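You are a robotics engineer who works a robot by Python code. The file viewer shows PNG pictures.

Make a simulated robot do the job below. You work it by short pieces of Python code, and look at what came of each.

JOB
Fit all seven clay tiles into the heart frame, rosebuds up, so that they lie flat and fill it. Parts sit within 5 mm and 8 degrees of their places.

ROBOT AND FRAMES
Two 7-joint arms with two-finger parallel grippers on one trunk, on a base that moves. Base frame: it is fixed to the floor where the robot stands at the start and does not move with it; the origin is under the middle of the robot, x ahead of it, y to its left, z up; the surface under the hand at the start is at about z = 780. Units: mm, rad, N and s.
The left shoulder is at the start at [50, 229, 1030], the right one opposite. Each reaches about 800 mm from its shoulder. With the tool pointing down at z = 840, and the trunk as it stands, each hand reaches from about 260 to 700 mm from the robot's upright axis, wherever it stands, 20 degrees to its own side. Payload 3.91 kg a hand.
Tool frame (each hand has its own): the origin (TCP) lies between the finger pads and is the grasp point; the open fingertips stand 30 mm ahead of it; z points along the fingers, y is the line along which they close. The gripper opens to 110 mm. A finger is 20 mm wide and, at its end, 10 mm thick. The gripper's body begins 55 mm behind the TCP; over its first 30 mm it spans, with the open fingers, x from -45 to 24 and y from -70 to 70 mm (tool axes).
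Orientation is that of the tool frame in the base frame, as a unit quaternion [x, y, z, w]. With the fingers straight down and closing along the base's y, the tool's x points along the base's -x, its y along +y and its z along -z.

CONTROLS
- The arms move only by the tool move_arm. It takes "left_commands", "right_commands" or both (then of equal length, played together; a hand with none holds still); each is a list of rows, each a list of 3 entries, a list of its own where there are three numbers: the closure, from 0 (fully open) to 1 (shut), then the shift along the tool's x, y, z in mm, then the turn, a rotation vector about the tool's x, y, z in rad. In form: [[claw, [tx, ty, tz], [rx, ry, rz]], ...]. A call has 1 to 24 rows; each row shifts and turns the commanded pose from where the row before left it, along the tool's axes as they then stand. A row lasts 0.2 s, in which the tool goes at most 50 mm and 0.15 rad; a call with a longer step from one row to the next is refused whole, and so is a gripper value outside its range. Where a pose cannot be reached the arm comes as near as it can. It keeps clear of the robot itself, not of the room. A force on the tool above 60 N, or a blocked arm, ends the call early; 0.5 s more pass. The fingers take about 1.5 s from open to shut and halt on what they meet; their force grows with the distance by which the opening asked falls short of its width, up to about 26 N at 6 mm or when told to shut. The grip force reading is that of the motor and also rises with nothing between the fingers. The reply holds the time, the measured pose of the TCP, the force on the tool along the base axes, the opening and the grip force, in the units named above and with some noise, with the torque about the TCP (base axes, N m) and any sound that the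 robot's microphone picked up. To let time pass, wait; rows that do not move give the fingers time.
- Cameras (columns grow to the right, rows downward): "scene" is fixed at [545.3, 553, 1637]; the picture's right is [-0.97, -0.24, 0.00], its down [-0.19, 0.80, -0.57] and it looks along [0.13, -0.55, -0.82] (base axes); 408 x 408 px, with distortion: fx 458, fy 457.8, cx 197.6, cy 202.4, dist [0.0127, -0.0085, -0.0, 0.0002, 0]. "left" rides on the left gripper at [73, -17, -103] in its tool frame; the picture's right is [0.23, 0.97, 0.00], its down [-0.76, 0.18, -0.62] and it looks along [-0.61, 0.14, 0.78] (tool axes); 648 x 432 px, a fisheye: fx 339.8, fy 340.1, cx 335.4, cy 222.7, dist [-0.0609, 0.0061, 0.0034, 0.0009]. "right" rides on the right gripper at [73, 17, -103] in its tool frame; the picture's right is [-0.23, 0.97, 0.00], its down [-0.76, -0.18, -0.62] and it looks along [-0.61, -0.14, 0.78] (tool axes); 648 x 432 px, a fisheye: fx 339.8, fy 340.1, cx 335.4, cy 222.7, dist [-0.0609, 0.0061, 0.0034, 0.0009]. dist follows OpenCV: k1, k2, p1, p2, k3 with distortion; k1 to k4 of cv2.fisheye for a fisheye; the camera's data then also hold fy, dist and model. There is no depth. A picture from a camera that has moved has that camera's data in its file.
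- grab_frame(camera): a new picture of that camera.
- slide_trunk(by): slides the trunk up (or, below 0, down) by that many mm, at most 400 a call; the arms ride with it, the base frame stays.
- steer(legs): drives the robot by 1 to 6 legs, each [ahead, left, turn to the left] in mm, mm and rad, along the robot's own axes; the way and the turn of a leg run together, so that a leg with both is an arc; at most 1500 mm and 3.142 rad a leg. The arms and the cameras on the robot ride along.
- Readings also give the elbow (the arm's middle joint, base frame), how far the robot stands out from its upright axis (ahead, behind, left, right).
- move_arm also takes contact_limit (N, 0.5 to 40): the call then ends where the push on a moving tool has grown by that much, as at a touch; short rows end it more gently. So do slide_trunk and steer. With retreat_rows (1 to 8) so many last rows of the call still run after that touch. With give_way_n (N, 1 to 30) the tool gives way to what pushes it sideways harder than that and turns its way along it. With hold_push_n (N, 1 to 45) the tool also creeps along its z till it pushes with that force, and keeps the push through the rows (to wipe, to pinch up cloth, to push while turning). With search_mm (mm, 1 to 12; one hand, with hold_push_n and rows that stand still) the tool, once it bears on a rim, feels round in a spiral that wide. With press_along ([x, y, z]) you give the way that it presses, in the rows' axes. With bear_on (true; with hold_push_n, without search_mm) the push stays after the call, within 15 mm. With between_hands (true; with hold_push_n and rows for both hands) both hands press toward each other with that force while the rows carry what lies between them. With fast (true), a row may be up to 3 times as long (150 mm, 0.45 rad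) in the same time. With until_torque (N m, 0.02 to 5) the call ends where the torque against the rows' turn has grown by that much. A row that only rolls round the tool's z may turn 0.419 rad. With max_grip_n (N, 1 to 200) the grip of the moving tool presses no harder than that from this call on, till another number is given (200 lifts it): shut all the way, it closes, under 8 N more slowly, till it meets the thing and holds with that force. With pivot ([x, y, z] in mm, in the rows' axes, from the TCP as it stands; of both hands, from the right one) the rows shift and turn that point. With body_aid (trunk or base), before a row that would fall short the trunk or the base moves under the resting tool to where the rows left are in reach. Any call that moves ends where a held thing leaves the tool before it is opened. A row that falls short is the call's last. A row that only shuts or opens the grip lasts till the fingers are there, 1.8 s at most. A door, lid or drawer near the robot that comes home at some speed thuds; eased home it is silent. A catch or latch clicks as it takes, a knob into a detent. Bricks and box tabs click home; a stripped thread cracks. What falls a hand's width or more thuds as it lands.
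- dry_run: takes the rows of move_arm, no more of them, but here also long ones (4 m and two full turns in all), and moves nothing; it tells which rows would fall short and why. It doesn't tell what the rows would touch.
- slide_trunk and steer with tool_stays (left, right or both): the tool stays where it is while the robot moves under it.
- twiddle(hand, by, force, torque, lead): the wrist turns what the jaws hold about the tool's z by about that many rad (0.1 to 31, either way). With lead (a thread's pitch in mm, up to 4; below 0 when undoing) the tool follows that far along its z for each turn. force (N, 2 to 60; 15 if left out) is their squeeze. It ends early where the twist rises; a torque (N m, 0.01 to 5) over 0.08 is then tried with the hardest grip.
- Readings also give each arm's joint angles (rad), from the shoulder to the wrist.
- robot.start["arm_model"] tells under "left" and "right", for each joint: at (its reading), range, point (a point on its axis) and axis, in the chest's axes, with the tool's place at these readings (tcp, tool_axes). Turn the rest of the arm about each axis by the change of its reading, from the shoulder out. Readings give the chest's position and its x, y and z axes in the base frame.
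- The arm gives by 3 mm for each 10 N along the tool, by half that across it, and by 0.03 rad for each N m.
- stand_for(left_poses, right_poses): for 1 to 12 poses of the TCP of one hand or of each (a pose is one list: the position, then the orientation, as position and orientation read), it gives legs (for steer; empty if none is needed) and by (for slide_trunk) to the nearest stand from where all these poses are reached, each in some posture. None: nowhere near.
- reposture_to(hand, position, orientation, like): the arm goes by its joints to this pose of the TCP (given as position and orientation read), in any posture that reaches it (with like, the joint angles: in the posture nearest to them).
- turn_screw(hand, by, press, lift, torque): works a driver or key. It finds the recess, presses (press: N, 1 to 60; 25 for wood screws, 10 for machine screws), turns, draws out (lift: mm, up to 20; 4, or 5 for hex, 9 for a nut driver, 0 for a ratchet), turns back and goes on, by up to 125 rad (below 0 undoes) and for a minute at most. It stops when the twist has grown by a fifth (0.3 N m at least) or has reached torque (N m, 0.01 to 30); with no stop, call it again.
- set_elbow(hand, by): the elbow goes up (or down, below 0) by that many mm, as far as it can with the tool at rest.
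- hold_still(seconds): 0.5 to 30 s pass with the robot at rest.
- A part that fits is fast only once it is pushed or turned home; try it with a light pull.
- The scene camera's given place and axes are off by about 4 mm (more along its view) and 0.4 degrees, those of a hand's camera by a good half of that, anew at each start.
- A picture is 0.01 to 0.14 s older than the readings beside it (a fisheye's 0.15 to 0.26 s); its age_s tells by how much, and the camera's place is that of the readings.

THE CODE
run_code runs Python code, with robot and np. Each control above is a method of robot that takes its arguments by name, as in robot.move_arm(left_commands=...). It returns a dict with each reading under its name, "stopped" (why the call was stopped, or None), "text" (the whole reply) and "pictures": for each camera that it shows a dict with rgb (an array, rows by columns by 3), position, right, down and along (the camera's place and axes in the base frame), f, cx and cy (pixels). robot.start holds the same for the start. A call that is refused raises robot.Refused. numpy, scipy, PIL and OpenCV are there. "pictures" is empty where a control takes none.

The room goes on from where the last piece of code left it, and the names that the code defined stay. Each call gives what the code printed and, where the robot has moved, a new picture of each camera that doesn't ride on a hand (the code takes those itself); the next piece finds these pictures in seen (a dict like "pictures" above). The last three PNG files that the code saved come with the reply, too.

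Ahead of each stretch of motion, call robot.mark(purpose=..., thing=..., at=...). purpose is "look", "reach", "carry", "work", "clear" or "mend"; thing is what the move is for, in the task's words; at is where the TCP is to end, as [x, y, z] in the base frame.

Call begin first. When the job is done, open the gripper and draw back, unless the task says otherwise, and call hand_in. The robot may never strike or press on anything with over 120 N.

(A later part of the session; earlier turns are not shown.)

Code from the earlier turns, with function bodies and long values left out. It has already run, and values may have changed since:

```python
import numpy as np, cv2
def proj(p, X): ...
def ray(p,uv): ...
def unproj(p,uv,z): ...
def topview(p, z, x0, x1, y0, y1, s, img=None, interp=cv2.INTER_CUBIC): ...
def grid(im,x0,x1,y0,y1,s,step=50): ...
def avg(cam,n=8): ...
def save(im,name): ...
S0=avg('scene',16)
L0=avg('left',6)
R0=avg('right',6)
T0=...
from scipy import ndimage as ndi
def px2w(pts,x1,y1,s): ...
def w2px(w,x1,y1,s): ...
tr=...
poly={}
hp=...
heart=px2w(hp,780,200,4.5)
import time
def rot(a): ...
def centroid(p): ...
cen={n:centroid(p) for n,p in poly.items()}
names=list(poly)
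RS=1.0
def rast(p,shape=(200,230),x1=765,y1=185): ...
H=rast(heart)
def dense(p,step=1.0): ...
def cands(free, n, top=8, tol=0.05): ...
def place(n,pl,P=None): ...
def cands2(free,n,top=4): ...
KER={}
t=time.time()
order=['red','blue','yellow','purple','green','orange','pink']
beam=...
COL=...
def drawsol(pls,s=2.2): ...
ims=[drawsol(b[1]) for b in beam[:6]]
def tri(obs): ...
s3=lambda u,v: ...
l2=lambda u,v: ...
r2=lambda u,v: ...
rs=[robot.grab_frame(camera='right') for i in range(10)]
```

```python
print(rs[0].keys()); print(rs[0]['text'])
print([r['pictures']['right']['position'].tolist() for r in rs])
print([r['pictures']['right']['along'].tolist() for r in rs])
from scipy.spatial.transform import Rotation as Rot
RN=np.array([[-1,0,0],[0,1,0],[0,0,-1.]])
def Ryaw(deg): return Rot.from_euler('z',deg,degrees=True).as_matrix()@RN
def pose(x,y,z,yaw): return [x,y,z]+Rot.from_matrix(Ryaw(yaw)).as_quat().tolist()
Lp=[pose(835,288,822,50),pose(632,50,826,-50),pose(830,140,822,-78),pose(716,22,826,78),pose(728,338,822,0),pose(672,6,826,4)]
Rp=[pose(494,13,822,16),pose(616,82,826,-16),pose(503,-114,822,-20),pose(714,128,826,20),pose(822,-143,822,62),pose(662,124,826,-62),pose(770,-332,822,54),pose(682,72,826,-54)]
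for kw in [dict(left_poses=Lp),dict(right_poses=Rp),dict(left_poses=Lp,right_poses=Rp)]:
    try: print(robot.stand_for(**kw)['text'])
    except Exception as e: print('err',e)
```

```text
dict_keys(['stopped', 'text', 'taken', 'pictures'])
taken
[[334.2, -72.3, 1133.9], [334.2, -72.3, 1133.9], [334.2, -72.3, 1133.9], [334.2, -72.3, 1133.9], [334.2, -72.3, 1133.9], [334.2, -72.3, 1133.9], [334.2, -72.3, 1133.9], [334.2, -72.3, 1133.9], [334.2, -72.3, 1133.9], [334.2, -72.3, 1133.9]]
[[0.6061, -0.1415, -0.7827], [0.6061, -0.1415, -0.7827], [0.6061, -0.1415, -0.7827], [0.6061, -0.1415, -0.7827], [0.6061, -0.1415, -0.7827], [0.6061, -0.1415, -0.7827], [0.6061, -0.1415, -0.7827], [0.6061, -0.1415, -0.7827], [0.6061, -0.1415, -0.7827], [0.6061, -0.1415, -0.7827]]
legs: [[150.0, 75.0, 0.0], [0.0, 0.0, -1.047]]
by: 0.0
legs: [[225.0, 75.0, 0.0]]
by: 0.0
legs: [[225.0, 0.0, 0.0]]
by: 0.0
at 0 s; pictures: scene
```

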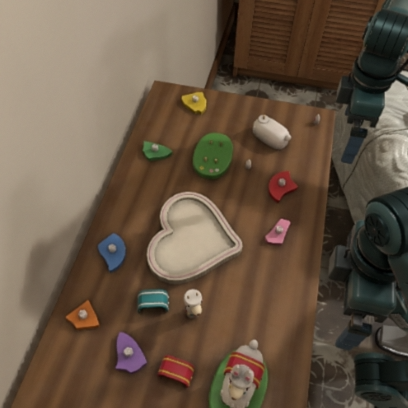

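```python
for nm,o in [('L leg a',l2(880,115)),('L leg b',l2(335,25)),('R leg a',r2(525,92)),('R leg b',r2(1070,22))]:
    print(nm,unproj(o[0],np.array(o[1]),0).round())
for uv in [(1130,1000),(1140,1045),(1200,1060),(1150,975),(1224,700),(1224,1224)]:
    print(uv,[unproj(S0,np.array(s3(*uv)[1]),z).round().tolist() for z in (0,150,300,780)])
im=S0['rgb'][150:408,290:408]
save(cv2.resize(np.clip((im/255)**0.6*255,0,255),None,fx=4,fy=4,interpolation=cv2.INTER_CUBIC),'a.png')
save(cv2.resize(np.vstack([np.clip((L0['rgb'][:130]/255)**0.5*255,0,255),np.clip((R0['rgb'][:130]/255)**0.5*255,0,255)]),None,fx=2,fy=2,interpolation=cv2.INTER_CUBIC),'b.png')
```

```text
L leg a [426. 637.   0.]
L leg b [ 432. -347.    0.]
R leg a [ 427. -343.    0.]
R leg b [427. 644.   0.]
(1130, 1000) [[48.0, -141.0, 0.0], [93.0, -78.0, 150.0], [139.0, -14.0, 300.0], [285.0, 190.0, 780.0]]
(1140, 1045) [[35.0, -89.0, 0.0], [82.0, -30.0, 150.0], [129.0, 29.0, 300.0], [278.0, 217.0, 780.0]]
(1200, 1060) [[-34.0, -87.0, 0.0], [19.0, -29.0, 150.0], [73.0, 30.0, 300.0], [242.0, 218.0, 780.0]]
(1150, 975) [[25.0, -179.0, 0.0], [72.0, -112.0, 150.0], [120.0, -45.0, 300.0], [273.0, 170.0, 780.0]]
(1224, 700) [[-70.0, -603.0, 0.0], [-14.0, -497.0, 150.0], [43.0, -391.0, 300.0], [223.0, -52.0, 780.0]]
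(1224, 1224) [[-57.0, 91.0, 0.0], [-2.0, 133.0, 150.0], [53.0, 176.0, 300.0], [230.0, 311.0, 780.0]]
at 0 s; pictures: a.png, b.png
```

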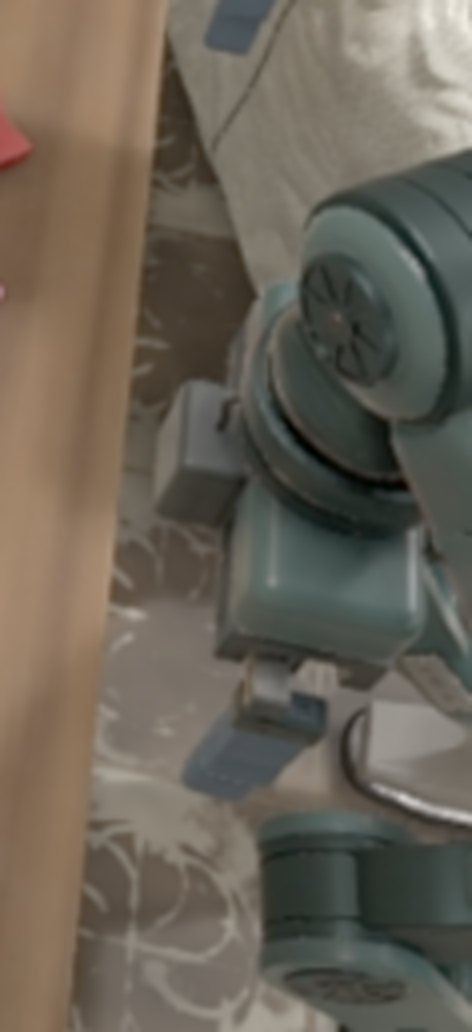

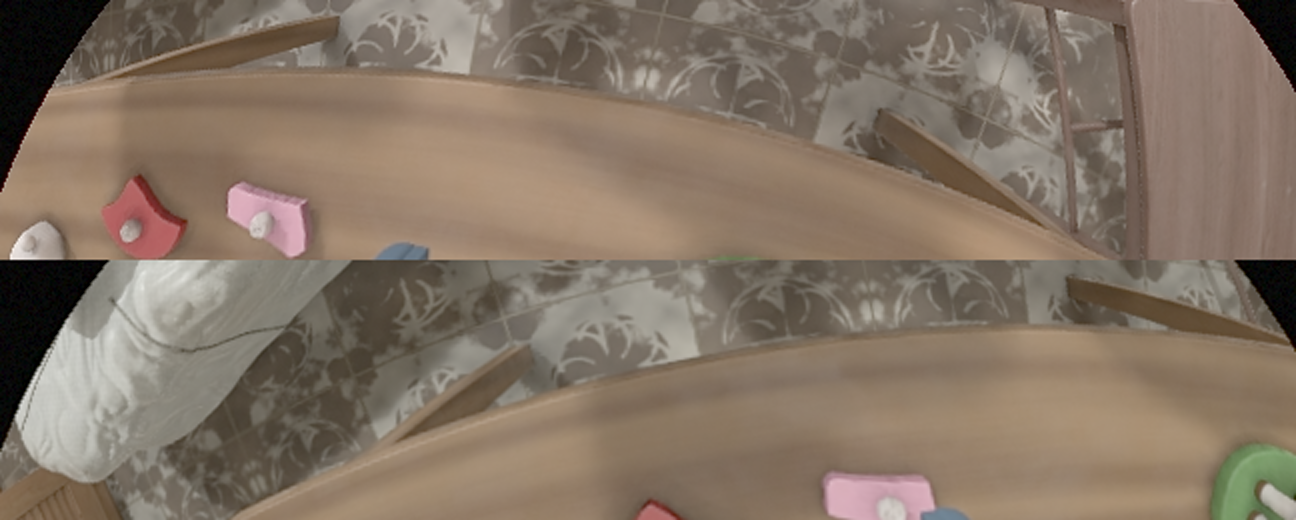

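```python
for z in (970,990,1010):
    print(z,[unproj(S0,np.array(s3(*uv)[1]),z).round().tolist() for uv in [(707,1123),(741,1135),(725,1125)]])
r=robot.dry_run(right_commands=[[0.5,[-80,100,180],[0,0,0.2]]]); print({k:v for k,v in r.items()})
AM=robot.start['arm_model']
def fk(side,q):
    m=AM[side]; T=np.eye(4); pts=[]
    for i in range(7):
        p=np.array(m['point'][i]); a=np.array(m['axis'][i]); a=a/np.linalg.norm(a)
        pts.append(T[:3,:3]@p+T[:3,3])
        R=Rot.from_rotvec(a*(q[i]-m['at'][i])).as_matrix(); M=np.eye(4); M[:3,:3]=R; M[:3,3]=p-R@p
        T=T@M
    return T[:3,:3]@np.array(m['tcp'])+T[:3,3], T[:3,:3]@np.array(m['tool_axes']).T, np.array(pts)
from scipy.optimize import least_squares
def ik(side,pos,R,chest,q0=None):
    m=AM[side]; q0=np.array(m['at']) if q0 is None else q0
    rg=np.array(m['range']); q=np.clip(q0,rg[:,0]+1e-3,rg[:,1]-1e-3)
    p0,R0_,_=fk(side,q); rv=Rot.from_matrix(R@R0_.T).as_rotvec()
    for t in np.linspace(0.1,1,10):
        pt=p0+(np.array(pos)-chest-p0)*t; Rt=Rot.from_rotvec(rv*t).as_matrix()@R0_; qq=q.copy()
        def f(x):
            p,Rr,_=fk(side,x); return np.r_[p-pt,200*Rot.from_matrix(Rr@Rt.T).as_rotvec(),2*(x-qq)]
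        s=least_squares(f,q,bounds=(rg[:,0],rg[:,1])); q=np.clip(s.x,rg[:,0]+1e-4,rg[:,1]-1e-4)
    return q,np.linalg.norm(s.fun[:6]),fk(side,q)[2][3]+chest
chest=np.array([225,40,1130.])
for side,lst in (('left',[(835,288,822,50),(632,50,826,-50),(830,140,822,-78),(716,22,826,78),(728,338,822,0),(672,6,826,4)]),('right',[(494,13,822,16),(616,82,826,-16),(503,-114,822,-20),(714,128,826,20),(822,-143,822,62),(662,124,826,-62),(770,-332,822,54),(682,72,826,-54)])):
    for x,y,z,w in lst:
        q,e,el=ik(side,[x,y,z],Ryaw(w),chest); print(side,(x,y,z,w),q.round(2),round(e,1),el.round())
```

```text
970 [[534.0, 377.0, 970.0], [517.0, 378.0, 970.0], [525.0, 376.0, 970.0]]
990 [[534.0, 382.0, 990.0], [518.0, 384.0, 990.0], [526.0, 381.0, 990.0]]
1010 [[534.0, 387.0, 1010.0], [519.0, 389.0, 1010.0], [526.0, 386.0, 1010.0]]
{'stopped': None, 'text': 'every row is in reach', 'every row is in reach': '', 'pictures': {}}
left (835, 288, 822, 50) [ 1.39  0.45 -1.63  0.85 -1.6   1.36 -1.86] 0.0 [ 558.  386. 1076.]
left (632, 50, 826, -50) [ 1.39  0.29 -1.72  1.69 -1.77  1.39 -2.58] 0.0 [ 572.  339. 1073.]
left (830, 140, 822, -78) [ 1.83  0.13 -2.49  1.41 -1.57  0.67 -3.  ] 90.5 [ 578.  298. 1193.]
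left (716, 22, 826, 78) [ 1.42  0.11 -1.73  1.25 -1.66  1.36 -0.62] 0.0 [ 581.  283. 1080.]
left (728, 338, 822, 0) [ 1.38  0.88 -1.66  1.5  -1.68  1.33 -2.5 ] 0.0 [ 483.  496. 1087.]
left (672, 6, 826, 4) [ 1.4   0.12 -1.72  1.41 -1.71  1.38 -1.75] 0.0 [ 580.  286. 1076.]
right (494, 13, 822, 16) [ 1.3   0.36 -1.77  2.17 -1.95  1.48 -1.56] 0.0 [ 560. -278. 1046.]
right (616, 82, 826, -16) [ 1.35  0.14 -1.69  1.62 -1.8   1.44 -1.36] 0.0 [ 577. -213. 1061.]
right (503, -114, 822, -20) [ 1.24  0.86 -1.72  2.37 -2.02  1.45 -1.24] 0.0 [ 480. -411. 1056.]
right (714, 128, 826, 20) [ 1.36 -0.12 -1.65  1.01 -1.72  1.42 -2.35] 0.0 [ 574. -133. 1065.]
right (822, -143, 822, 62) [ 1.75  0.38 -2.31  1.4  -1.57  0.88 -3.  ] 71.3 [ 566. -290. 1169.]
right (662, 124, 826, -62) [ 1.37 -0.03 -1.68  1.3  -1.74  1.42 -0.71] 0.0 [ 578. -160. 1066.]
right (770, -332, 822, 54) [ 1.91  0.74 -2.57  1.6  -1.7   0.76 -3.  ] 78.3 [ 503. -390. 1192.]
right (682, 72, 826, -54) [ 1.36  0.12 -1.66  1.38 -1.75  1.42 -0.92] 0.0 [ 578. -206. 1065.]
at 0 s; pictures: scene
```

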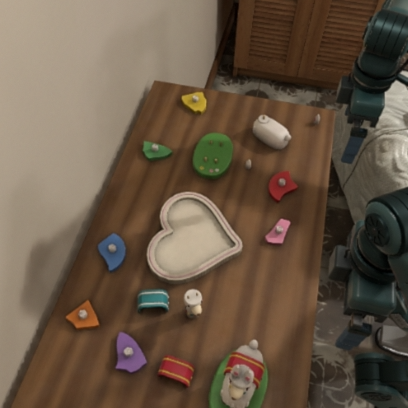

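```python
im=S0['rgb'][0:130,130:290]
save(cv2.resize(np.clip((im/255)**0.6*255,0,255),None,fx=7,fy=7,interpolation=cv2.INTER_CUBIC),'a.png')
for uv in [(640,262),(660,200),(690,100),(705,50),(618,262),(650,160)]:
    print(uv,[unproj(S0,np.array(s3(*uv)[1]),z).round().tolist() for z in (0,80)])
# right cam: baseboard
for uv in [(160,468),(230,445),(300,428),(200,428),(290,408)]:
    print('R',uv,[unproj(R0,np.array(r2(*uv)[1]),z).round().tolist() for z in (0,80)])
CT={'left':dict(position=np.array([73,-17,-103.]),right=np.array([0.2276,0.9738,0]),down=np.array([-0.7615,0.178,-0.6233]),along=np.array([-0.607,0.1419,0.782])),
    'right':dict(position=np.array([73,17,-103.]),right=np.array([-0.2276,0.9738,0]),down=np.array([-0.7615,-0.178,-0.6233]),along=np.array([-0.607,-0.1419,0.782]))}
for k in CT:
    CT[k].update({kk:L0[kk] for kk in ('f','fy','cx','cy','dist','model')})
for uv in [(218,462),(140,600),(1108,598),(1160,718),(150,630),(60,810),(1160,745),(1195,860),(118,550)]:
    d=ray(CT['left'],np.array(l2(*uv)[1])); o=CT['left']['position']
    print(uv,[(o+d*(x-o[0])/d[0]).round().tolist() for x in (24,30)])
im=S0['rgb'][0:408,310:408]
save(cv2.resize(np.clip((im/255)**0.6*255,0,255),None,fx=3,fy=3,interpolation=cv2.INTER_CUBIC),'b.png')
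```

```text
(640, 262) [[908.0, -1285.0, 0.0], [890.0, -1195.0, 80.0]]
(660, 200) [[908.0, -1456.0, 0.0], [891.0, -1358.0, 80.0]]
(690, 100) [[914.0, -1760.0, -0.0], [896.0, -1647.0, 80.0]]
(705, 50) [[917.0, -1928.0, 0.0], [899.0, -1807.0, 80.0]]
(618, 262) [[945.0, -1276.0, 0.0], [926.0, -1187.0, 80.0]]
(650, 160) [[950.0, -1563.0, 0.0], [931.0, -1460.0, 80.0]]
R (160, 468) [[954.0, -1737.0, 0.0], [911.0, -1619.0, 80.0]]
R (230, 445) [[950.0, -1384.0, 0.0], [907.0, -1291.0, 80.0]]
R (300, 428) [[959.0, -1122.0, 0.0], [915.0, -1048.0, 80.0]]
R (200, 428) [[875.0, -1455.0, 0.0], [837.0, -1358.0, 80.0]]
R (290, 408) [[900.0, -1117.0, 0.0], [860.0, -1043.0, 80.0]]
(218, 462) [[24.0, -56.0, -57.0], [30.0, -51.0, -63.0]]
(140, 600) [[24.0, -56.0, -77.0], [30.0, -51.0, -80.0]]
(1108, 598) [[24.0, 57.0, -56.0], [30.0, 48.0, -62.0]]
(1160, 718) [[24.0, 58.0, -77.0], [30.0, 48.0, -80.0]]
(150, 630) [[24.0, -53.0, -79.0], [30.0, -48.0, -82.0]]
(60, 810) [[24.0, -54.0, -99.0], [30.0, -50.0, -100.0]]
(1160, 745) [[24.0, 55.0, -81.0], [30.0, 46.0, -83.0]]
(1195, 860) [[24.0, 55.0, -97.0], [30.0, 46.0, -98.0]]
(118, 550) [[24.0, -62.0, -72.0], [30.0, -56.0, -76.0]]
at 0 s; pictures: a.png, b.png
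```

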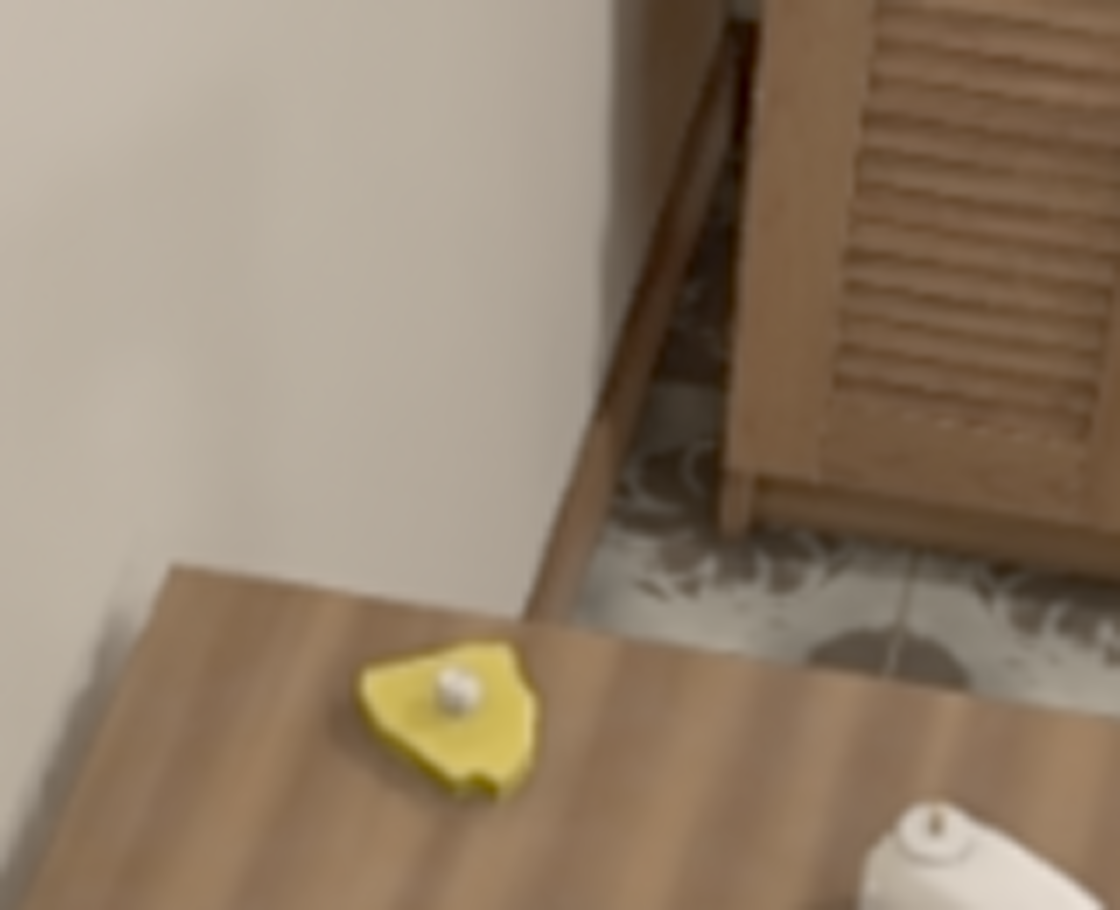

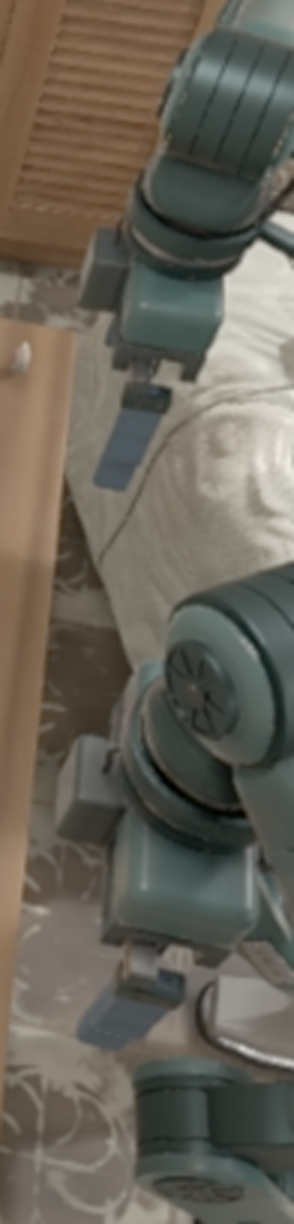

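```python
LOG=[]; VIEWS={}
def state(r):
    global LAST
    LAST=r; LOG.append({k:v for k,v in r.items() if k not in('pictures',)})
def meas(side,r=None):
    r=r or LAST
    return np.array(r[side+'_position'],float), Rot.from_quat(r[side+'_orientation']).as_matrix()
def shot(name,side,n=4):
    p=avg(side,n)
    if side!='scene':
        p['tcp'],p['R']=meas(side); p['width']=LAST[side+'_width']; p['q']=LAST[side+'_joint angles']
    p['cam']=side; VIEWS[name]=p; return p
LAST=robot.start
for nm,p,s in (('L0',L0,'left'),('R0',R0,'right')):
    p['tcp'],p['R']=meas(s); p['cam']=s; p['width']=110; VIEWS[nm]=p
S0['cam']='scene'; VIEWS['S0']=S0
robot.mark(purpose='reach',thing='pink clay tile',at=[406,-89,1163])
r=robot.slide_trunk(by=130); state(r); print(r['text'])
L1=shot('L1','left',6); R1=shot('R1','right',6)
def big(p,k=2): return cv2.resize(p['rgb'],None,fx=k,fy=k,interpolation=cv2.INTER_CUBIC)
save(big(L1),'left.png'); save(big(R1),'right.png')
print(L1['position'],R1['position'])
```

```text
t: 2.3
left_position: [399.0, 257.0, 1182.9]
left_orientation: [-0.001, 1.0, 0.0, 0.0]
left_contact_force: [-0.7, -0.3, 0.0]
left_torque: [0.01, 0.01, -0.01]
left_width: 110.0
left_grasp_force: 0.1
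left_joint angles: [1.962, 0.939, -1.367, 1.801, -1.196, 2.009, -2.169]
left_elbow: [232.9, 465.7, 1239.9]
right_position: [406.7, -88.5, 1162.1]
right_orientation: [0.0, 1.0, 0.001, 0.0]
right_contact_force: [0.3, -0.1, -0.7]
right_torque: [-0.01, 0.0, 0.04]
right_width: 109.7
right_grasp_force: 0.1
right_joint angles: [1.84, 0.48, -1.286, 1.717, -1.257, 1.929, -1.812]
right_elbow: [323.1, -356.5, 1240.0]
trunk travel left (down, up): [-380.0, 123.0]
robot x, y, heading: [3.3, 1.9, 0.003]
stands out: [452.0, 295.0, 535.0, 420.0]
chest position: [0.1, 0.6, 1160.8]
chest axes: [[1.0, 0.0, -0.0002], [0.0, 1.0, 0.0], [0.0002, 0.0, 1.0]]
[ 325.4  239.5 1286.6] [ 334.1  -70.4 1263.8]
at 2 s; pictures: scene, left.png, right.png
```

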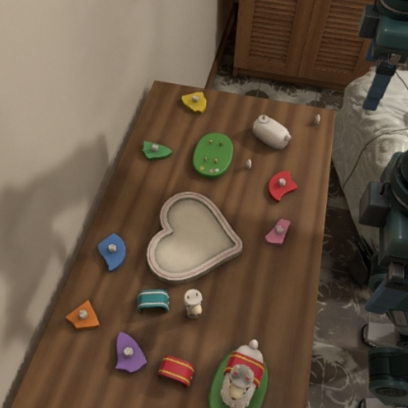

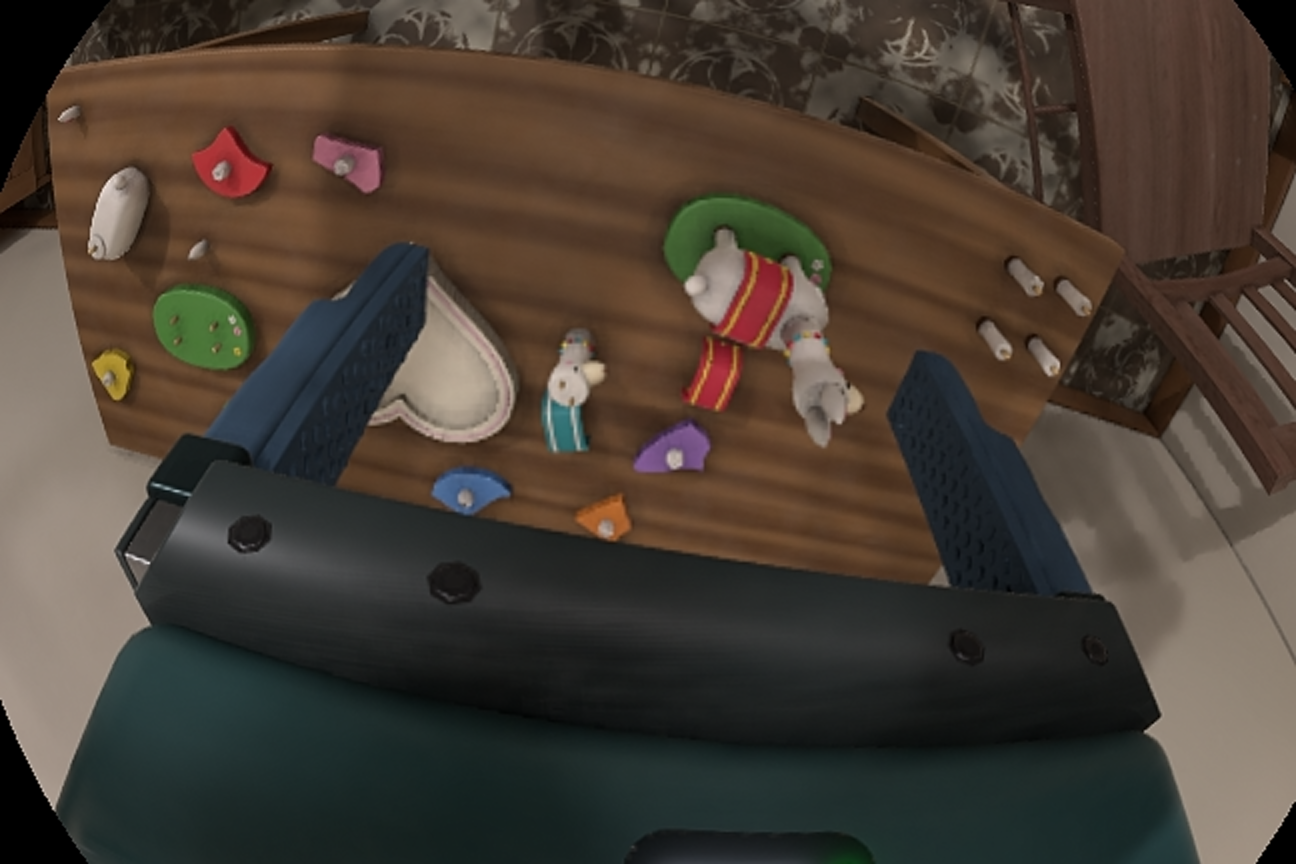

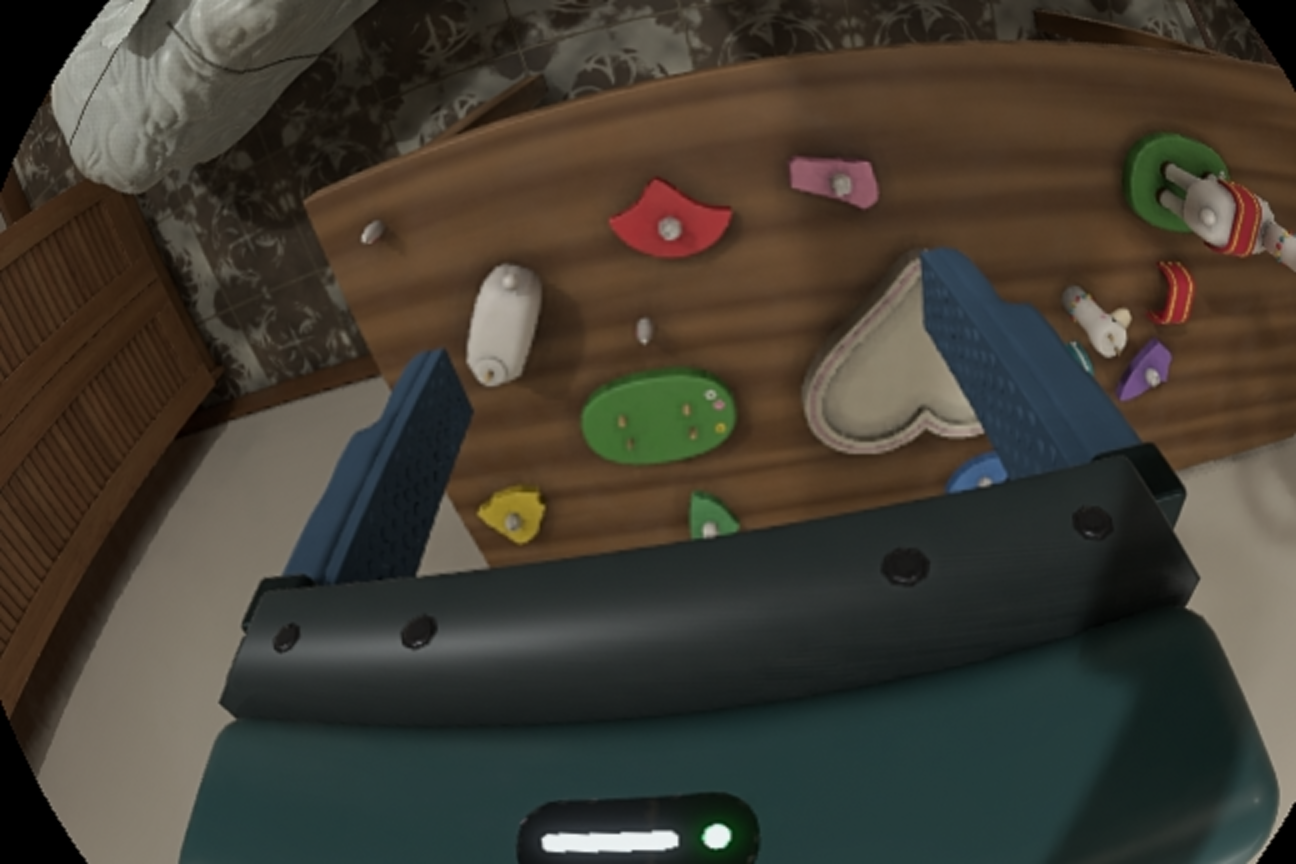

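```python
S1=shot('S1','scene',8)
def h2(p,u,v): return (p,((u+.5)/2-.5,(v+.5)/2-.5))
print('ear',tri([s3(707,1120),h2(L1,822,443)]),tri([s3(741,1132),h2(L1,838,424)]))
im=S1['rgb'][140:408,290:408]
save(cv2.resize(np.clip((im/255)**0.55*255,0,255),None,fx=5,fy=5,interpolation=cv2.INTER_CUBIC),'a.png')
for uv in [(348,265),(362,335),(360,240)]:
    print(uv,[unproj(S0,np.array(uv),z).round().tolist() for z in (0,150,300,780)])
```

```text
ear (array([535.1, 378.7, 986.2]), [[-0.6, -0.9], [1.0, -0.7]]) (array([518.8, 381.3, 988.8]), [[-0.4, -0.6], [0.6, -0.4]])
(348, 265) [[162.0, -395.0, 0.0], [197.0, -308.0, 150.0], [232.0, -221.0, 300.0], [344.0, 57.0, 780.0]]
(362, 335) [[98.0, -122.0, 0.0], [139.0, -60.0, 150.0], [180.0, 2.0, 300.0], [311.0, 200.0, 780.0]]
(360, 240) [[120.0, -523.0, 0.0], [159.0, -424.0, 150.0], [198.0, -326.0, 300.0], [323.0, -10.0, 780.0]]
at 2 s; pictures: a.png
```

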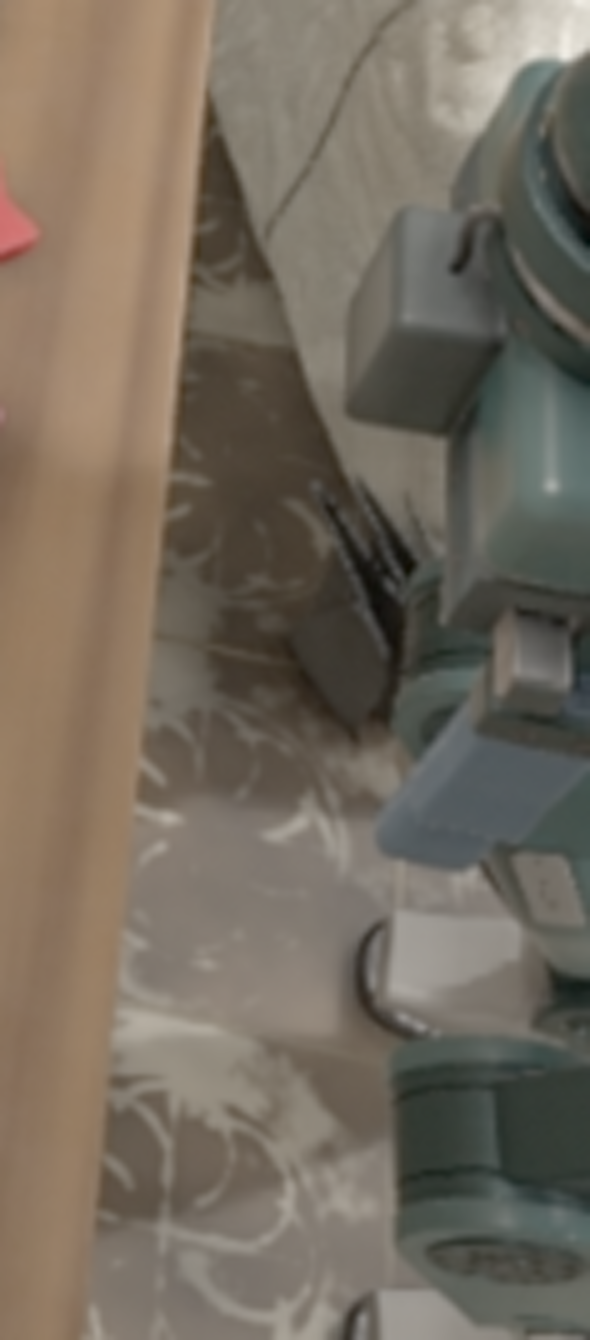

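```python
robot.mark(purpose='reach',thing='pink clay tile',at=[631,-63,1162])
r=robot.steer(legs=[[225,25,0]]); state(r); print(r['text'])
L2=shot('L2','left',6); R2=shot('R2','right',6)
save(big(L2),'left.png'); save(big(R2),'right.png')
print(L2['position'],R2['position'])
```

```text
t: 4.3
left_position: [625.2, 281.3, 1184.0]
left_orientation: [-0.001, 1.0, 0.0, 0.0]
left_contact_force: [0.2, 0.3, 1.1]
left_torque: [-0.02, 0.0, 0.0]
left_width: 110.0
left_grasp_force: 0.0
left_joint angles: [1.963, 0.937, -1.367, 1.799, -1.196, 2.011, -2.169]
left_elbow: [458.4, 494.8, 1239.0]
right_position: [633.0, -62.7, 1163.1]
right_orientation: [0.0, 1.0, 0.001, 0.0]
right_contact_force: [0.1, 0.0, -0.4]
right_torque: [0.01, -0.01, 0.02]
right_width: 109.7
right_grasp_force: 0.0
right_joint angles: [1.841, 0.478, -1.285, 1.716, -1.255, 1.93, -1.812]
right_elbow: [546.4, -328.0, 1242.7]
trunk travel left (down, up): [-380.0, 123.0]
robot x, y, heading: [224.8, 23.2, 0.007]
stands out: [452.0, 295.0, 534.0, 420.0]
chest position: [226.4, 24.5, 1158.8]
chest axes: [[1.0, 0.0009, -0.0003], [-0.0009, 1.0, -0.0001], [0.0003, 0.0001, 1.0]]
[ 551.4  264.8 1287.4] [ 560.9  -47.4 1264.9]
at 4 s; pictures: scene, left.png, right.png
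```

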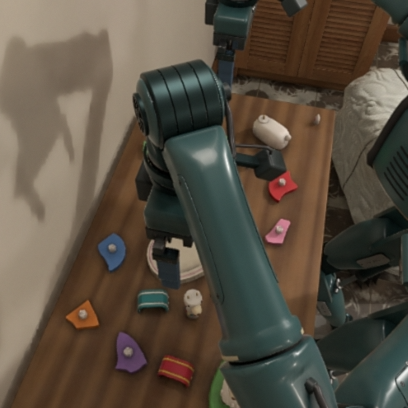

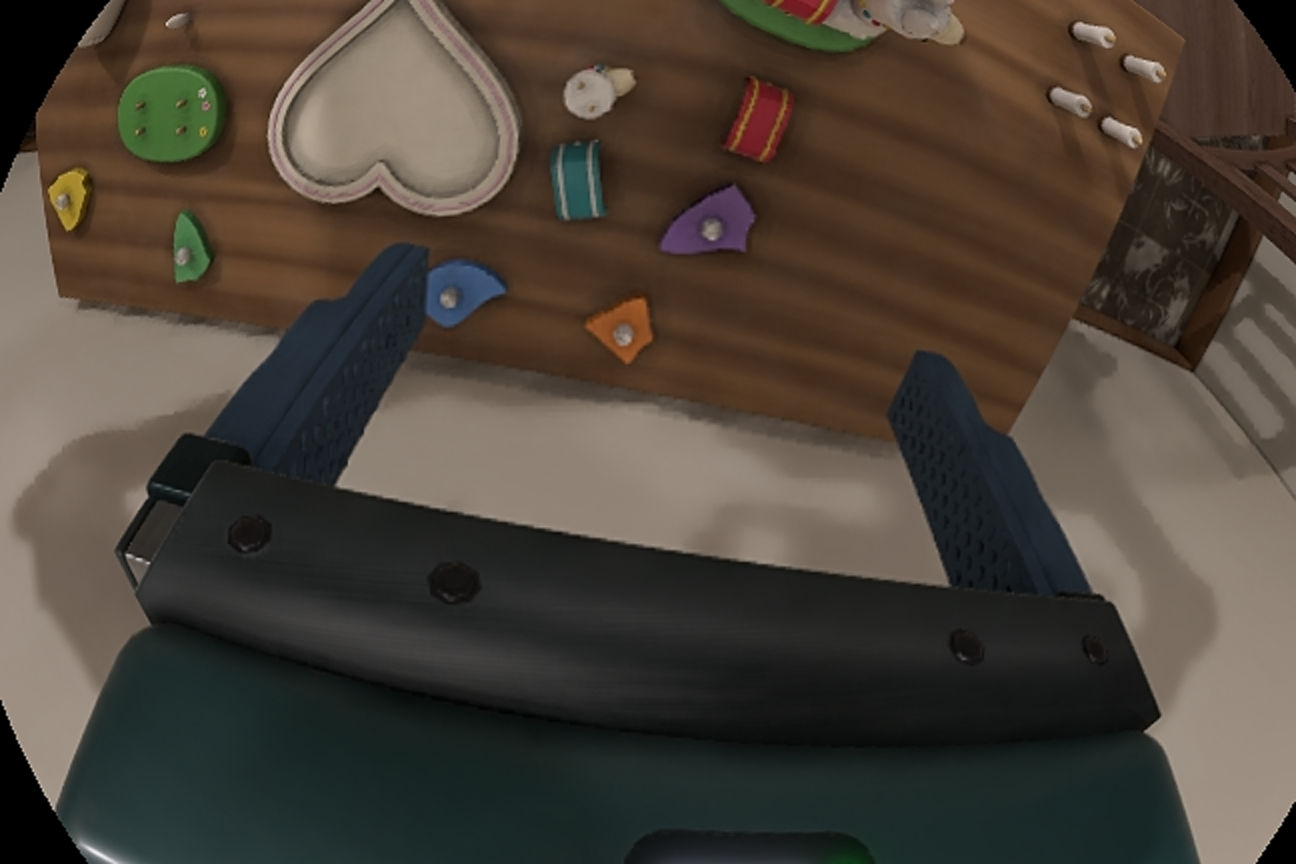

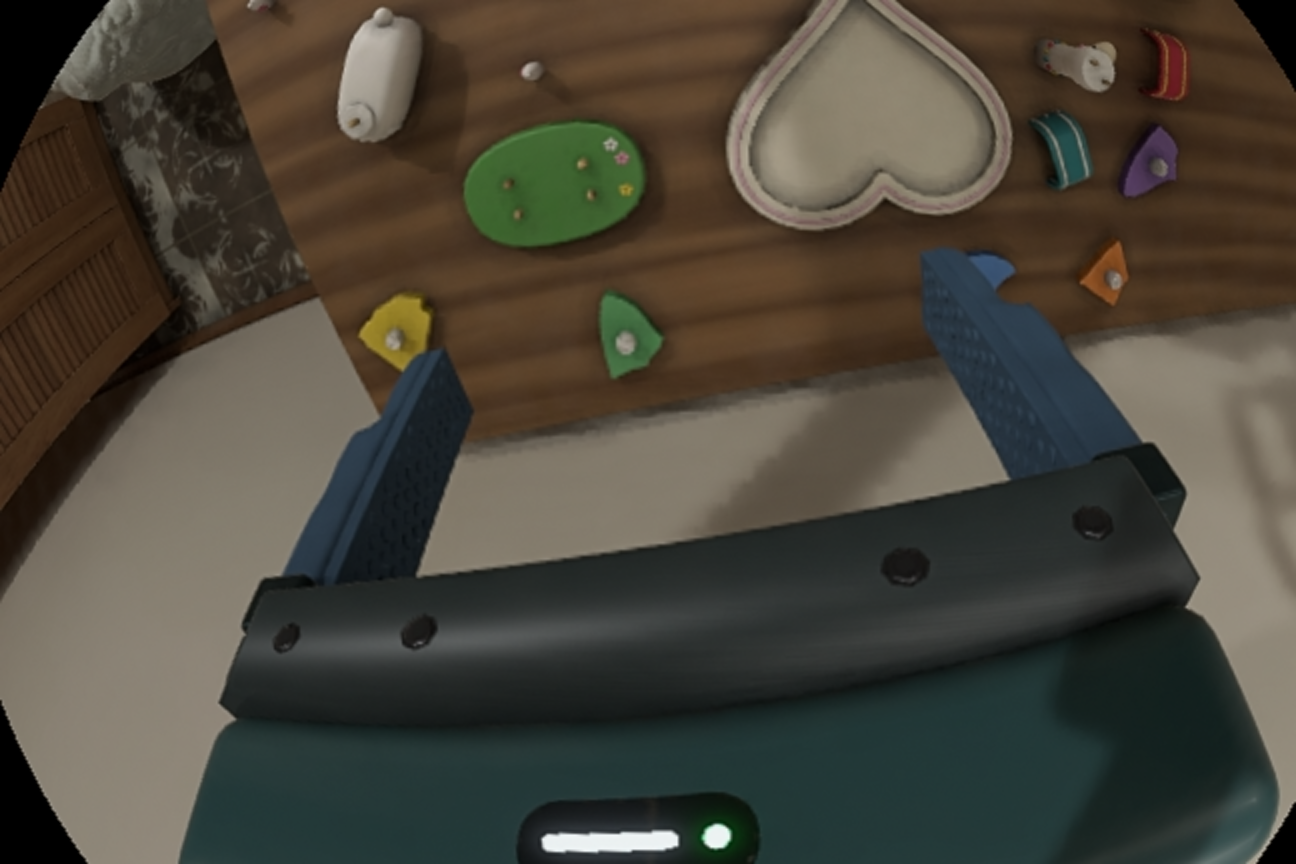

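```python
OBS={ # 2x pixel coordinates for hand views, 3x for the scene
'k_red':{'S0':(846,546),'L0':(130,231),'R0':(668,310),'L1':(221,171),'R1':(670,229)},
'k_pink':{'S0':(838,689),'L0':(261,225),'R0':(891,253),'L1':(344,166),'R1':(842,185)},
'k_yellow':{'S0':(586,297),'L0':(50,450),'L1':(110,378),'R1':(513,522),'L2':(63,201),'R2':(394,340)},
'k_green':{'S0':(465,443),'R1':(709,531),'L2':(183,257),'R2':(625,343)},
'k_blue':{'S0':(337,745),'L1':(465,498),'L2':(449,298)},
'k_orange':{'S0':(248,943),'L1':(606,528),'L2':(623,336),'R2':(1113,280)},
'k_purple':{'S0':(385,1056),'R0':(1217,459),'L1':(674,458),'R1':(1153,377),'L2':(711,229),'R2':(1159,167)},
'f_yel':{'S0':(605,504),'L0':(172,434),'L1':(237,351),'R1':(720,428),'L2':(203,132),'R2':(626,190)},
'f_pink':{'S0':(634,512),'L0':(168,411),'R0':(729,513),'L1':(236,331),'R1':(719,405),'L2':(205,106),'R2':(621,158)},
'f_white':{'S0':(651,511),'L0':(162,400),'R0':(718,502),'L1':(232,320),'R1':(711,395),'L2':(202,93),'R2':(611,145)},
'c_red':{'S0':(892,562),'L0':(137,179),'R0':(652,245),'L1':(228,128),'R1':(657,181)},
't_fr':{'S0':(463,242),'L0':(61,510),'L1':(109,443),'L2':(59,295)},
't_nr':{'S0':(1005,333),'R0':(222,266),'R1':(305,202)},
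't_nl':{'L0':(1201,314),'L1':(1123,247),'L2':(1185,41)},
'tail':{'S0':(761,1032),'L0':(703,400),'L1':(695,285),'R1':(1208,216)},
}
for k in OBS:
    for v in OBS[k]:
        s=3 if v[0]=='S' else 2
        OBS[k][v]=(np.array(OBS[k][v],float)+.5)/s-.5
def axes(p):
    M=np.array([p['right'],p['down'],p['along']]).T; U,_,Vt=np.linalg.svd(M); return U@Vt
CAL={'left':np.zeros(6),'right':np.zeros(6),'scene':np.zeros(6)}
def corr(p,cal=None,dv=None):
    cal=CAL[p['cam']] if cal is None else cal
    A=axes(p); q=dict(p)
    pos=p['position']+A@cal[:3]; A=A@Rot.from_rotvec(cal[3:]/1000).as_matrix()
    if dv is None: dv=p.get('dv')
    if dv is not None:
        pos=pos+dv[:3]; A=Rot.from_rotvec(dv[3:]/1000).as_matrix()@A
    q.update(position=pos,right=A[:,0],down=A[:,1],along=A[:,2]); return q
def ba_points():
    vs=sorted({v for k in OBS for v in OBS[k]}); ks=list(OBS); cams=['left','right','scene']
    X0=np.array([tri([(corr(VIEWS[v]),uv) for v,uv in OBS[k].items()])[0] for k in ks])
    def un(x): return x[:18].reshape(3,6),x[18:18+6*len(vs)].reshape(-1,6),x[18+6*len(vs):].reshape(-1,3)
    def f(x):
        c,d,X=un(x); C={v:corr(VIEWS[v],c[cams.index(VIEWS[v]['cam'])],d[i]) for i,v in enumerate(vs)}
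        r=[(proj(C[v],X[j])-uv)/0.4 for j,k in enumerate(ks) for v,uv in OBS[k].items()]
        return np.r_[np.ravel(r),(c/np.array([[1.7]*3+[3.5]*3]*2+[[3]*3+[6]*3])).ravel(),(d/np.array([.6]*3+[1.]*3)).ravel()]
    s=least_squares(f,np.r_[np.zeros(18+6*len(vs)),X0.ravel()],loss='soft_l1')
    c,d,X=un(s.x)
    for i,cn in enumerate(cams): CAL[cn]=c[i]
    for i,v in enumerate(vs): VIEWS[v]['dv']=d[i]
    for j,k in enumerate(ks):
        print(k,X[j].round(1),{v:(proj(corr(VIEWS[v]),X[j])-uv).round(1).tolist() for v,uv in OBS[k].items()})
    print(c.round(1)); print(d.round(1))
    return dict(zip(ks,X))
PT=ba_points()
for v in ['L0','L1','L2','R0','R1','R2']:
    p=VIEWS[v]; print(v,(p['R'].T@(p['position']-p['tcp'])).round(1),(p['R'].T@axes(p)).T.round(4).tolist())
```

```text
k_red [ 502.5 -114.6  796.8] {'S0': [0.1, -0.2], 'L0': [0.2, 0.1], 'R0': [0.1, -0.1], 'L1': [-0.0, -0.0], 'R1': [-0.1, 0.1]}
k_pink [491.5  14.7 797.3] {'S0': [-0.1, -0.3], 'L0': [0.4, 0.6], 'R0': [0.3, -0.1], 'L1': [-0.2, -0.2], 'R1': [-0.6, -0.2]}
k_yellow [ 764.2 -339.1  791.7] {'S0': [-0.4, 0.0], 'L0': [-0.4, -0.7], 'L1': [-0.7, 0.0], 'R1': [0.1, 0.0], 'L2': [-0.0, 0.2], 'R2': [0.3, -0.1]}
k_green [ 817.7 -147.7  793. ] {'S0': [-0.1, 0.3], 'R1': [0.3, 0.1], 'L2': [-0.1, -0.6], 'R2': [-0.3, 0.2]}
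k_blue [823.7 141.7 795.9] {'S0': [-0.0, -0.1], 'L1': [0.0, -0.0], 'L2': [0.1, -0.0]}
k_orange [830.1 291.  795.9] {'S0': [-0.1, 0.1], 'L1': [-0.0, 0.1], 'L2': [-0.2, -0.2], 'R2': [0.1, 0.0]}
k_purple [722.4 337.9 796.3] {'S0': [0.2, -0.1], 'R0': [0.0, -0.0], 'L1': [0.2, 0.1], 'R1': [-0.1, 0.0], 'L2': [0.1, 0.4], 'R2': [-0.2, -0.2]}
f_yel [ 692.5 -113.7  793.3] {'S0': [-0.0, -0.1], 'L0': [-0.0, -0.3], 'L1': [0.1, 0.2], 'R1': [0.2, 0.0], 'L2': [-0.1, -0.0], 'R2': [-0.1, 0.1]}
f_pink [ 667.6 -110.4  794.2] {'S0': [0.3, -0.0], 'L0': [0.1, 0.3], 'R0': [-0.6, 0.1], 'L1': [0.3, -0.1], 'R1': [-0.1, 0.1], 'L2': [0.2, -0.3], 'R2': [0.2, 0.0]}
f_white [ 656.1 -115.1  793.7] {'S0': [-0.1, -0.2], 'L0': [-0.0, -0.3], 'R0': [0.1, 0.2], 'L1': [0.0, -0.1], 'R1': [-0.1, 0.0], 'L2': [0.1, 0.0], 'R2': [0.0, -0.1]}
c_red [ 466.6 -115.6  784. ] {'S0': [-0.6, 0.4], 'L0': [-0.6, 0.2], 'R0': [-0.1, -0.3], 'L1': [-0.0, 0.4], 'R1': [0.1, -0.4]}
t_fr [ 897.  -406.   771.4] {'S0': [0.4, -0.1], 'L0': [0.2, -0.2], 'L1': [0.1, 0.1], 'L2': [-0.1, 0.3]}
t_nr [ 395.  -406.8  768.2] {'S0': [0.2, 0.2], 'R0': [0.4, 0.3], 'R1': [-0.5, -0.2]}
t_nl [392.6 703.9 771.3] {'L0': [-0.1, -0.1], 'L1': [0.7, 0.4], 'L2': [-0.3, -0.1]}
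tail [507.5 299.6 883.3] {'S0': [0.1, 0.1], 'L0': [0.1, -0.1], 'L1': [-0.2, -0.0], 'R1': [-0.0, 0.4]}
[[ 0.7  0.6  3.6 -1.4  2.1  0.5]
 [-1.   0.2 -1.3 -3.8 -1.5 -2.2]
 [ 2.3  0.   0.3 -1.2  2.6 -0.4]]
[[ 0.   0.2 -0.5  0.2  0.5  0. ]
 [ 0.5  0.1  1.3  0.5 -1.2  0.2]
 [-0.3 -0.2 -0.3 -0.7  0.2 -0.1]
 [ 0.   0.3  0.1  0.3 -0.3  0.5]
 [-0.2 -0.6  0.2 -0.7  0.2 -0.7]
 [ 0.1  0.1 -0.2  0.1 -0.1  0.2]
 [-0.1 -0.  -0.   0.   0.1 -0. ]]
L0 [  75.1  -16.7 -103.1] [[0.2257, 0.9742, -0.001], [-0.7612, 0.1757, -0.6242], [-0.608, 0.1416, 0.7812]]
L1 [  73.6  -17.4 -103.7] [[0.2265, 0.974, 0.0], [-0.7622, 0.1773, -0.6226], [-0.6064, 0.141, 0.7826]]
L2 [  73.8  -16.4 -103.4] [[0.2277, 0.9737, -0.0003], [-0.7608, 0.1777, -0.6241], [-0.6077, 0.1424, 0.7813]]
R0 [  72.1   17.  -100.8] [[-0.2278, 0.9737, 0.0016], [-0.7621, -0.1772, -0.6227], [-0.6061, -0.1431, 0.7824]]
R1 [  72.6   18.3 -101.7] [[-0.2274, 0.9738, 0.0027], [-0.761, -0.176, -0.6244], [-0.6076, -0.144, 0.7811]]
R2 [  72.1   15.5 -101.8] [[-0.2258, 0.9742, 0.0025], [-0.7629, -0.1752, -0.6223], [-0.6058, -0.1425, 0.7828]]
at 4 s; pictures: none, as the robot has not moved
```

```python
from scipy.interpolate import PchipInterpolator
CMD={'left':dict(p=np.array([625.2,281.5,1184.0]),R=meas('left')[1],c=0.0),'right':dict(p=np.array([633.3,-63.5,1162.6]),R=meas('right')[1],c=0.0)}
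def yaw_of(R):
    M=R@RN.T; return np.degrees(np.arctan2(M[1,0]-M[0,1],M[0,0]+M[1,1]))
for s in CMD: CMD[s]['yaw']=yaw_of(CMD[s]['R'])
def clo(w): return float(np.clip(1-w/110,0,1))
def plan(side,wps,n=None,vmax=42,wmax=0.135,ease=True):
    """wps: list of (x,y,z,yaw,width or None[,tiltR]); smooth path through them"""
    c=CMD[side]; tilt0=Rot.from_matrix(c['R']@Ryaw(c['yaw']).T).as_rotvec()
    K=[np.r_[c['p'],c['yaw'],c['c'],tilt0]]
    for w in wps:
        K.append(np.r_[w[:4],K[-1][4] if w[4] is None else clo(w[4]), w[5] if len(w)>5 else np.zeros(3)])
    K=np.array(K,float); d=np.diff(K,axis=0)
    cost=np.maximum(np.maximum(np.linalg.norm(d[:,:3],axis=1)/vmax,np.abs(np.radians(d[:,3]))/wmax),0.02)
    s=np.r_[0,np.cumsum(cost)]; F=PchipInterpolator(s,K) if len(K)>2 else (lambda u:K[0]+np.outer(u/s[-1],K[1]-K[0]))
    m=n or max(1,int(np.ceil(s[-1]))+(2 if ease else 0))
    while True:
        t=np.arange(1,m+1); v=np.ones(m)
        if ease and m>=4: v[0]=v[-1]=0.35; v[1]=v[-2]=0.75
        u=np.cumsum(v)/v.sum()*s[-1]; Q=F(u); rows=[]; p,R=c['p'],c['R']
        for q in Q:
            Rq=Rot.from_rotvec(q[5:8]).as_matrix()@Ryaw(q[3])
            rows.append([float(np.clip(q[4],0,1)),(R.T@(q[:3]-p)).tolist(),Rot.from_matrix(R.T@Rq).as_rotvec().tolist()]); p,R=q[:3],Rq
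        if max(np.linalg.norm(r[1]) for r in rows)<49.5 and max(np.linalg.norm(r[2]) for r in rows)<0.149: break
        m+=1
    return rows,dict(p=p.copy(),R=R,yaw=Q[-1][3],c=rows[-1][0]),Q
def brief(r,sides=('left','right')):
    print('t',r['t'],'stopped:',r['stopped'])
    for s in sides:
        p,R=meas(s,r); c=CMD[s]
        print(s,p,'yaw %.1f'%yaw_of(R),'err',(p-c['p']).round(1),np.degrees(Rot.from_matrix(R@c['R'].T).as_rotvec()).round(2),'w',r[s+'_width'],'g',r[s+'_grasp_force'],'F',r[s+'_contact_force'],'T',r[s+'_torque'],'elbow',r[s+'_elbow'],'q',np.round(r[s+'_joint angles'],2).tolist())
    known=set(robot.start.keys())
    for k in r:
        if k not in known: print('  >>',k,r[k])
def go(left=None,right=None,dry=False,tail=0,vmax=42,wmax=0.135,n=None,ease=True,**kw):
    W={s:w for s,w in (('left',left),('right',right)) if w is not None}
    m=max(len(plan(s,w,n,vmax,wmax,ease)[0]) for s,w in W.items())
    PL={s:plan(s,w,m,vmax,wmax,ease) for s,w in W.items()}
    m2=max(len(p[0]) for p in PL.values())
    if m2>m: PL={s:plan(s,w,m2,vmax,wmax,ease) for s,w in W.items()}
    rows={s+'_commands':PL[s][0]+[[PL[s][1]['c'],[0,0,0],[0,0,0]]]*tail for s in W}
    if dry:
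        print(len(list(rows.values())[0]),'rows:',robot.dry_run(**rows)['text']); return PL
    r=robot.move_arm(**rows,**kw); state(r)
    for s in W: CMD[s].update(PL[s][1])
    LOG[-1]['cmd']={s:dict(CMD[s]) for s in CMD}
    brief(r,list(W)); return r
a=dict(left=[(830,291,885,50,60)],right=[(491.5,14.7,875,16,60)])
go(**a,dry=True)
```

```text
11 rows: every row is in reach
at 4 s; pictures: scene
```

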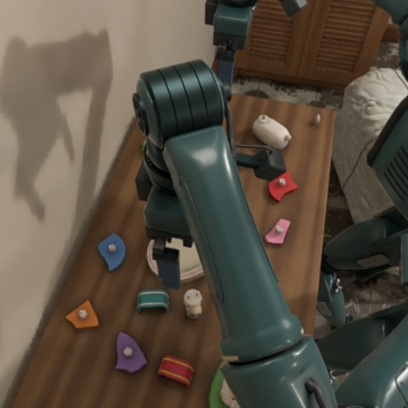

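```python
robot.mark(purpose='reach',thing='pink clay tile',at=[491.5,14.7,875])
go(right=[(491.5,14.7,875,16,60)])
R3=shot('R3','right',6); save(big(R3),'right.png')
```

```text
t 7.0 stopped: None
right [491.7  13.7 875.7] yaw 15.9 err [ 0.2 -1.   0.7] [ 0.02 -0.11 -0.13] w 60.0 g 0.0 F [-0.4, 0.1, 0.7] T [0.0, -0.02, -0.02] elbow [576.8, -269.6, 1118.4] q [1.45, 0.28, -1.82, 2.17, -1.83, 1.4, -1.49]
  >> right joints allow a turn about the tool's z of [4.712, -1.571]
at 7 s; pictures: scene, right.png
```

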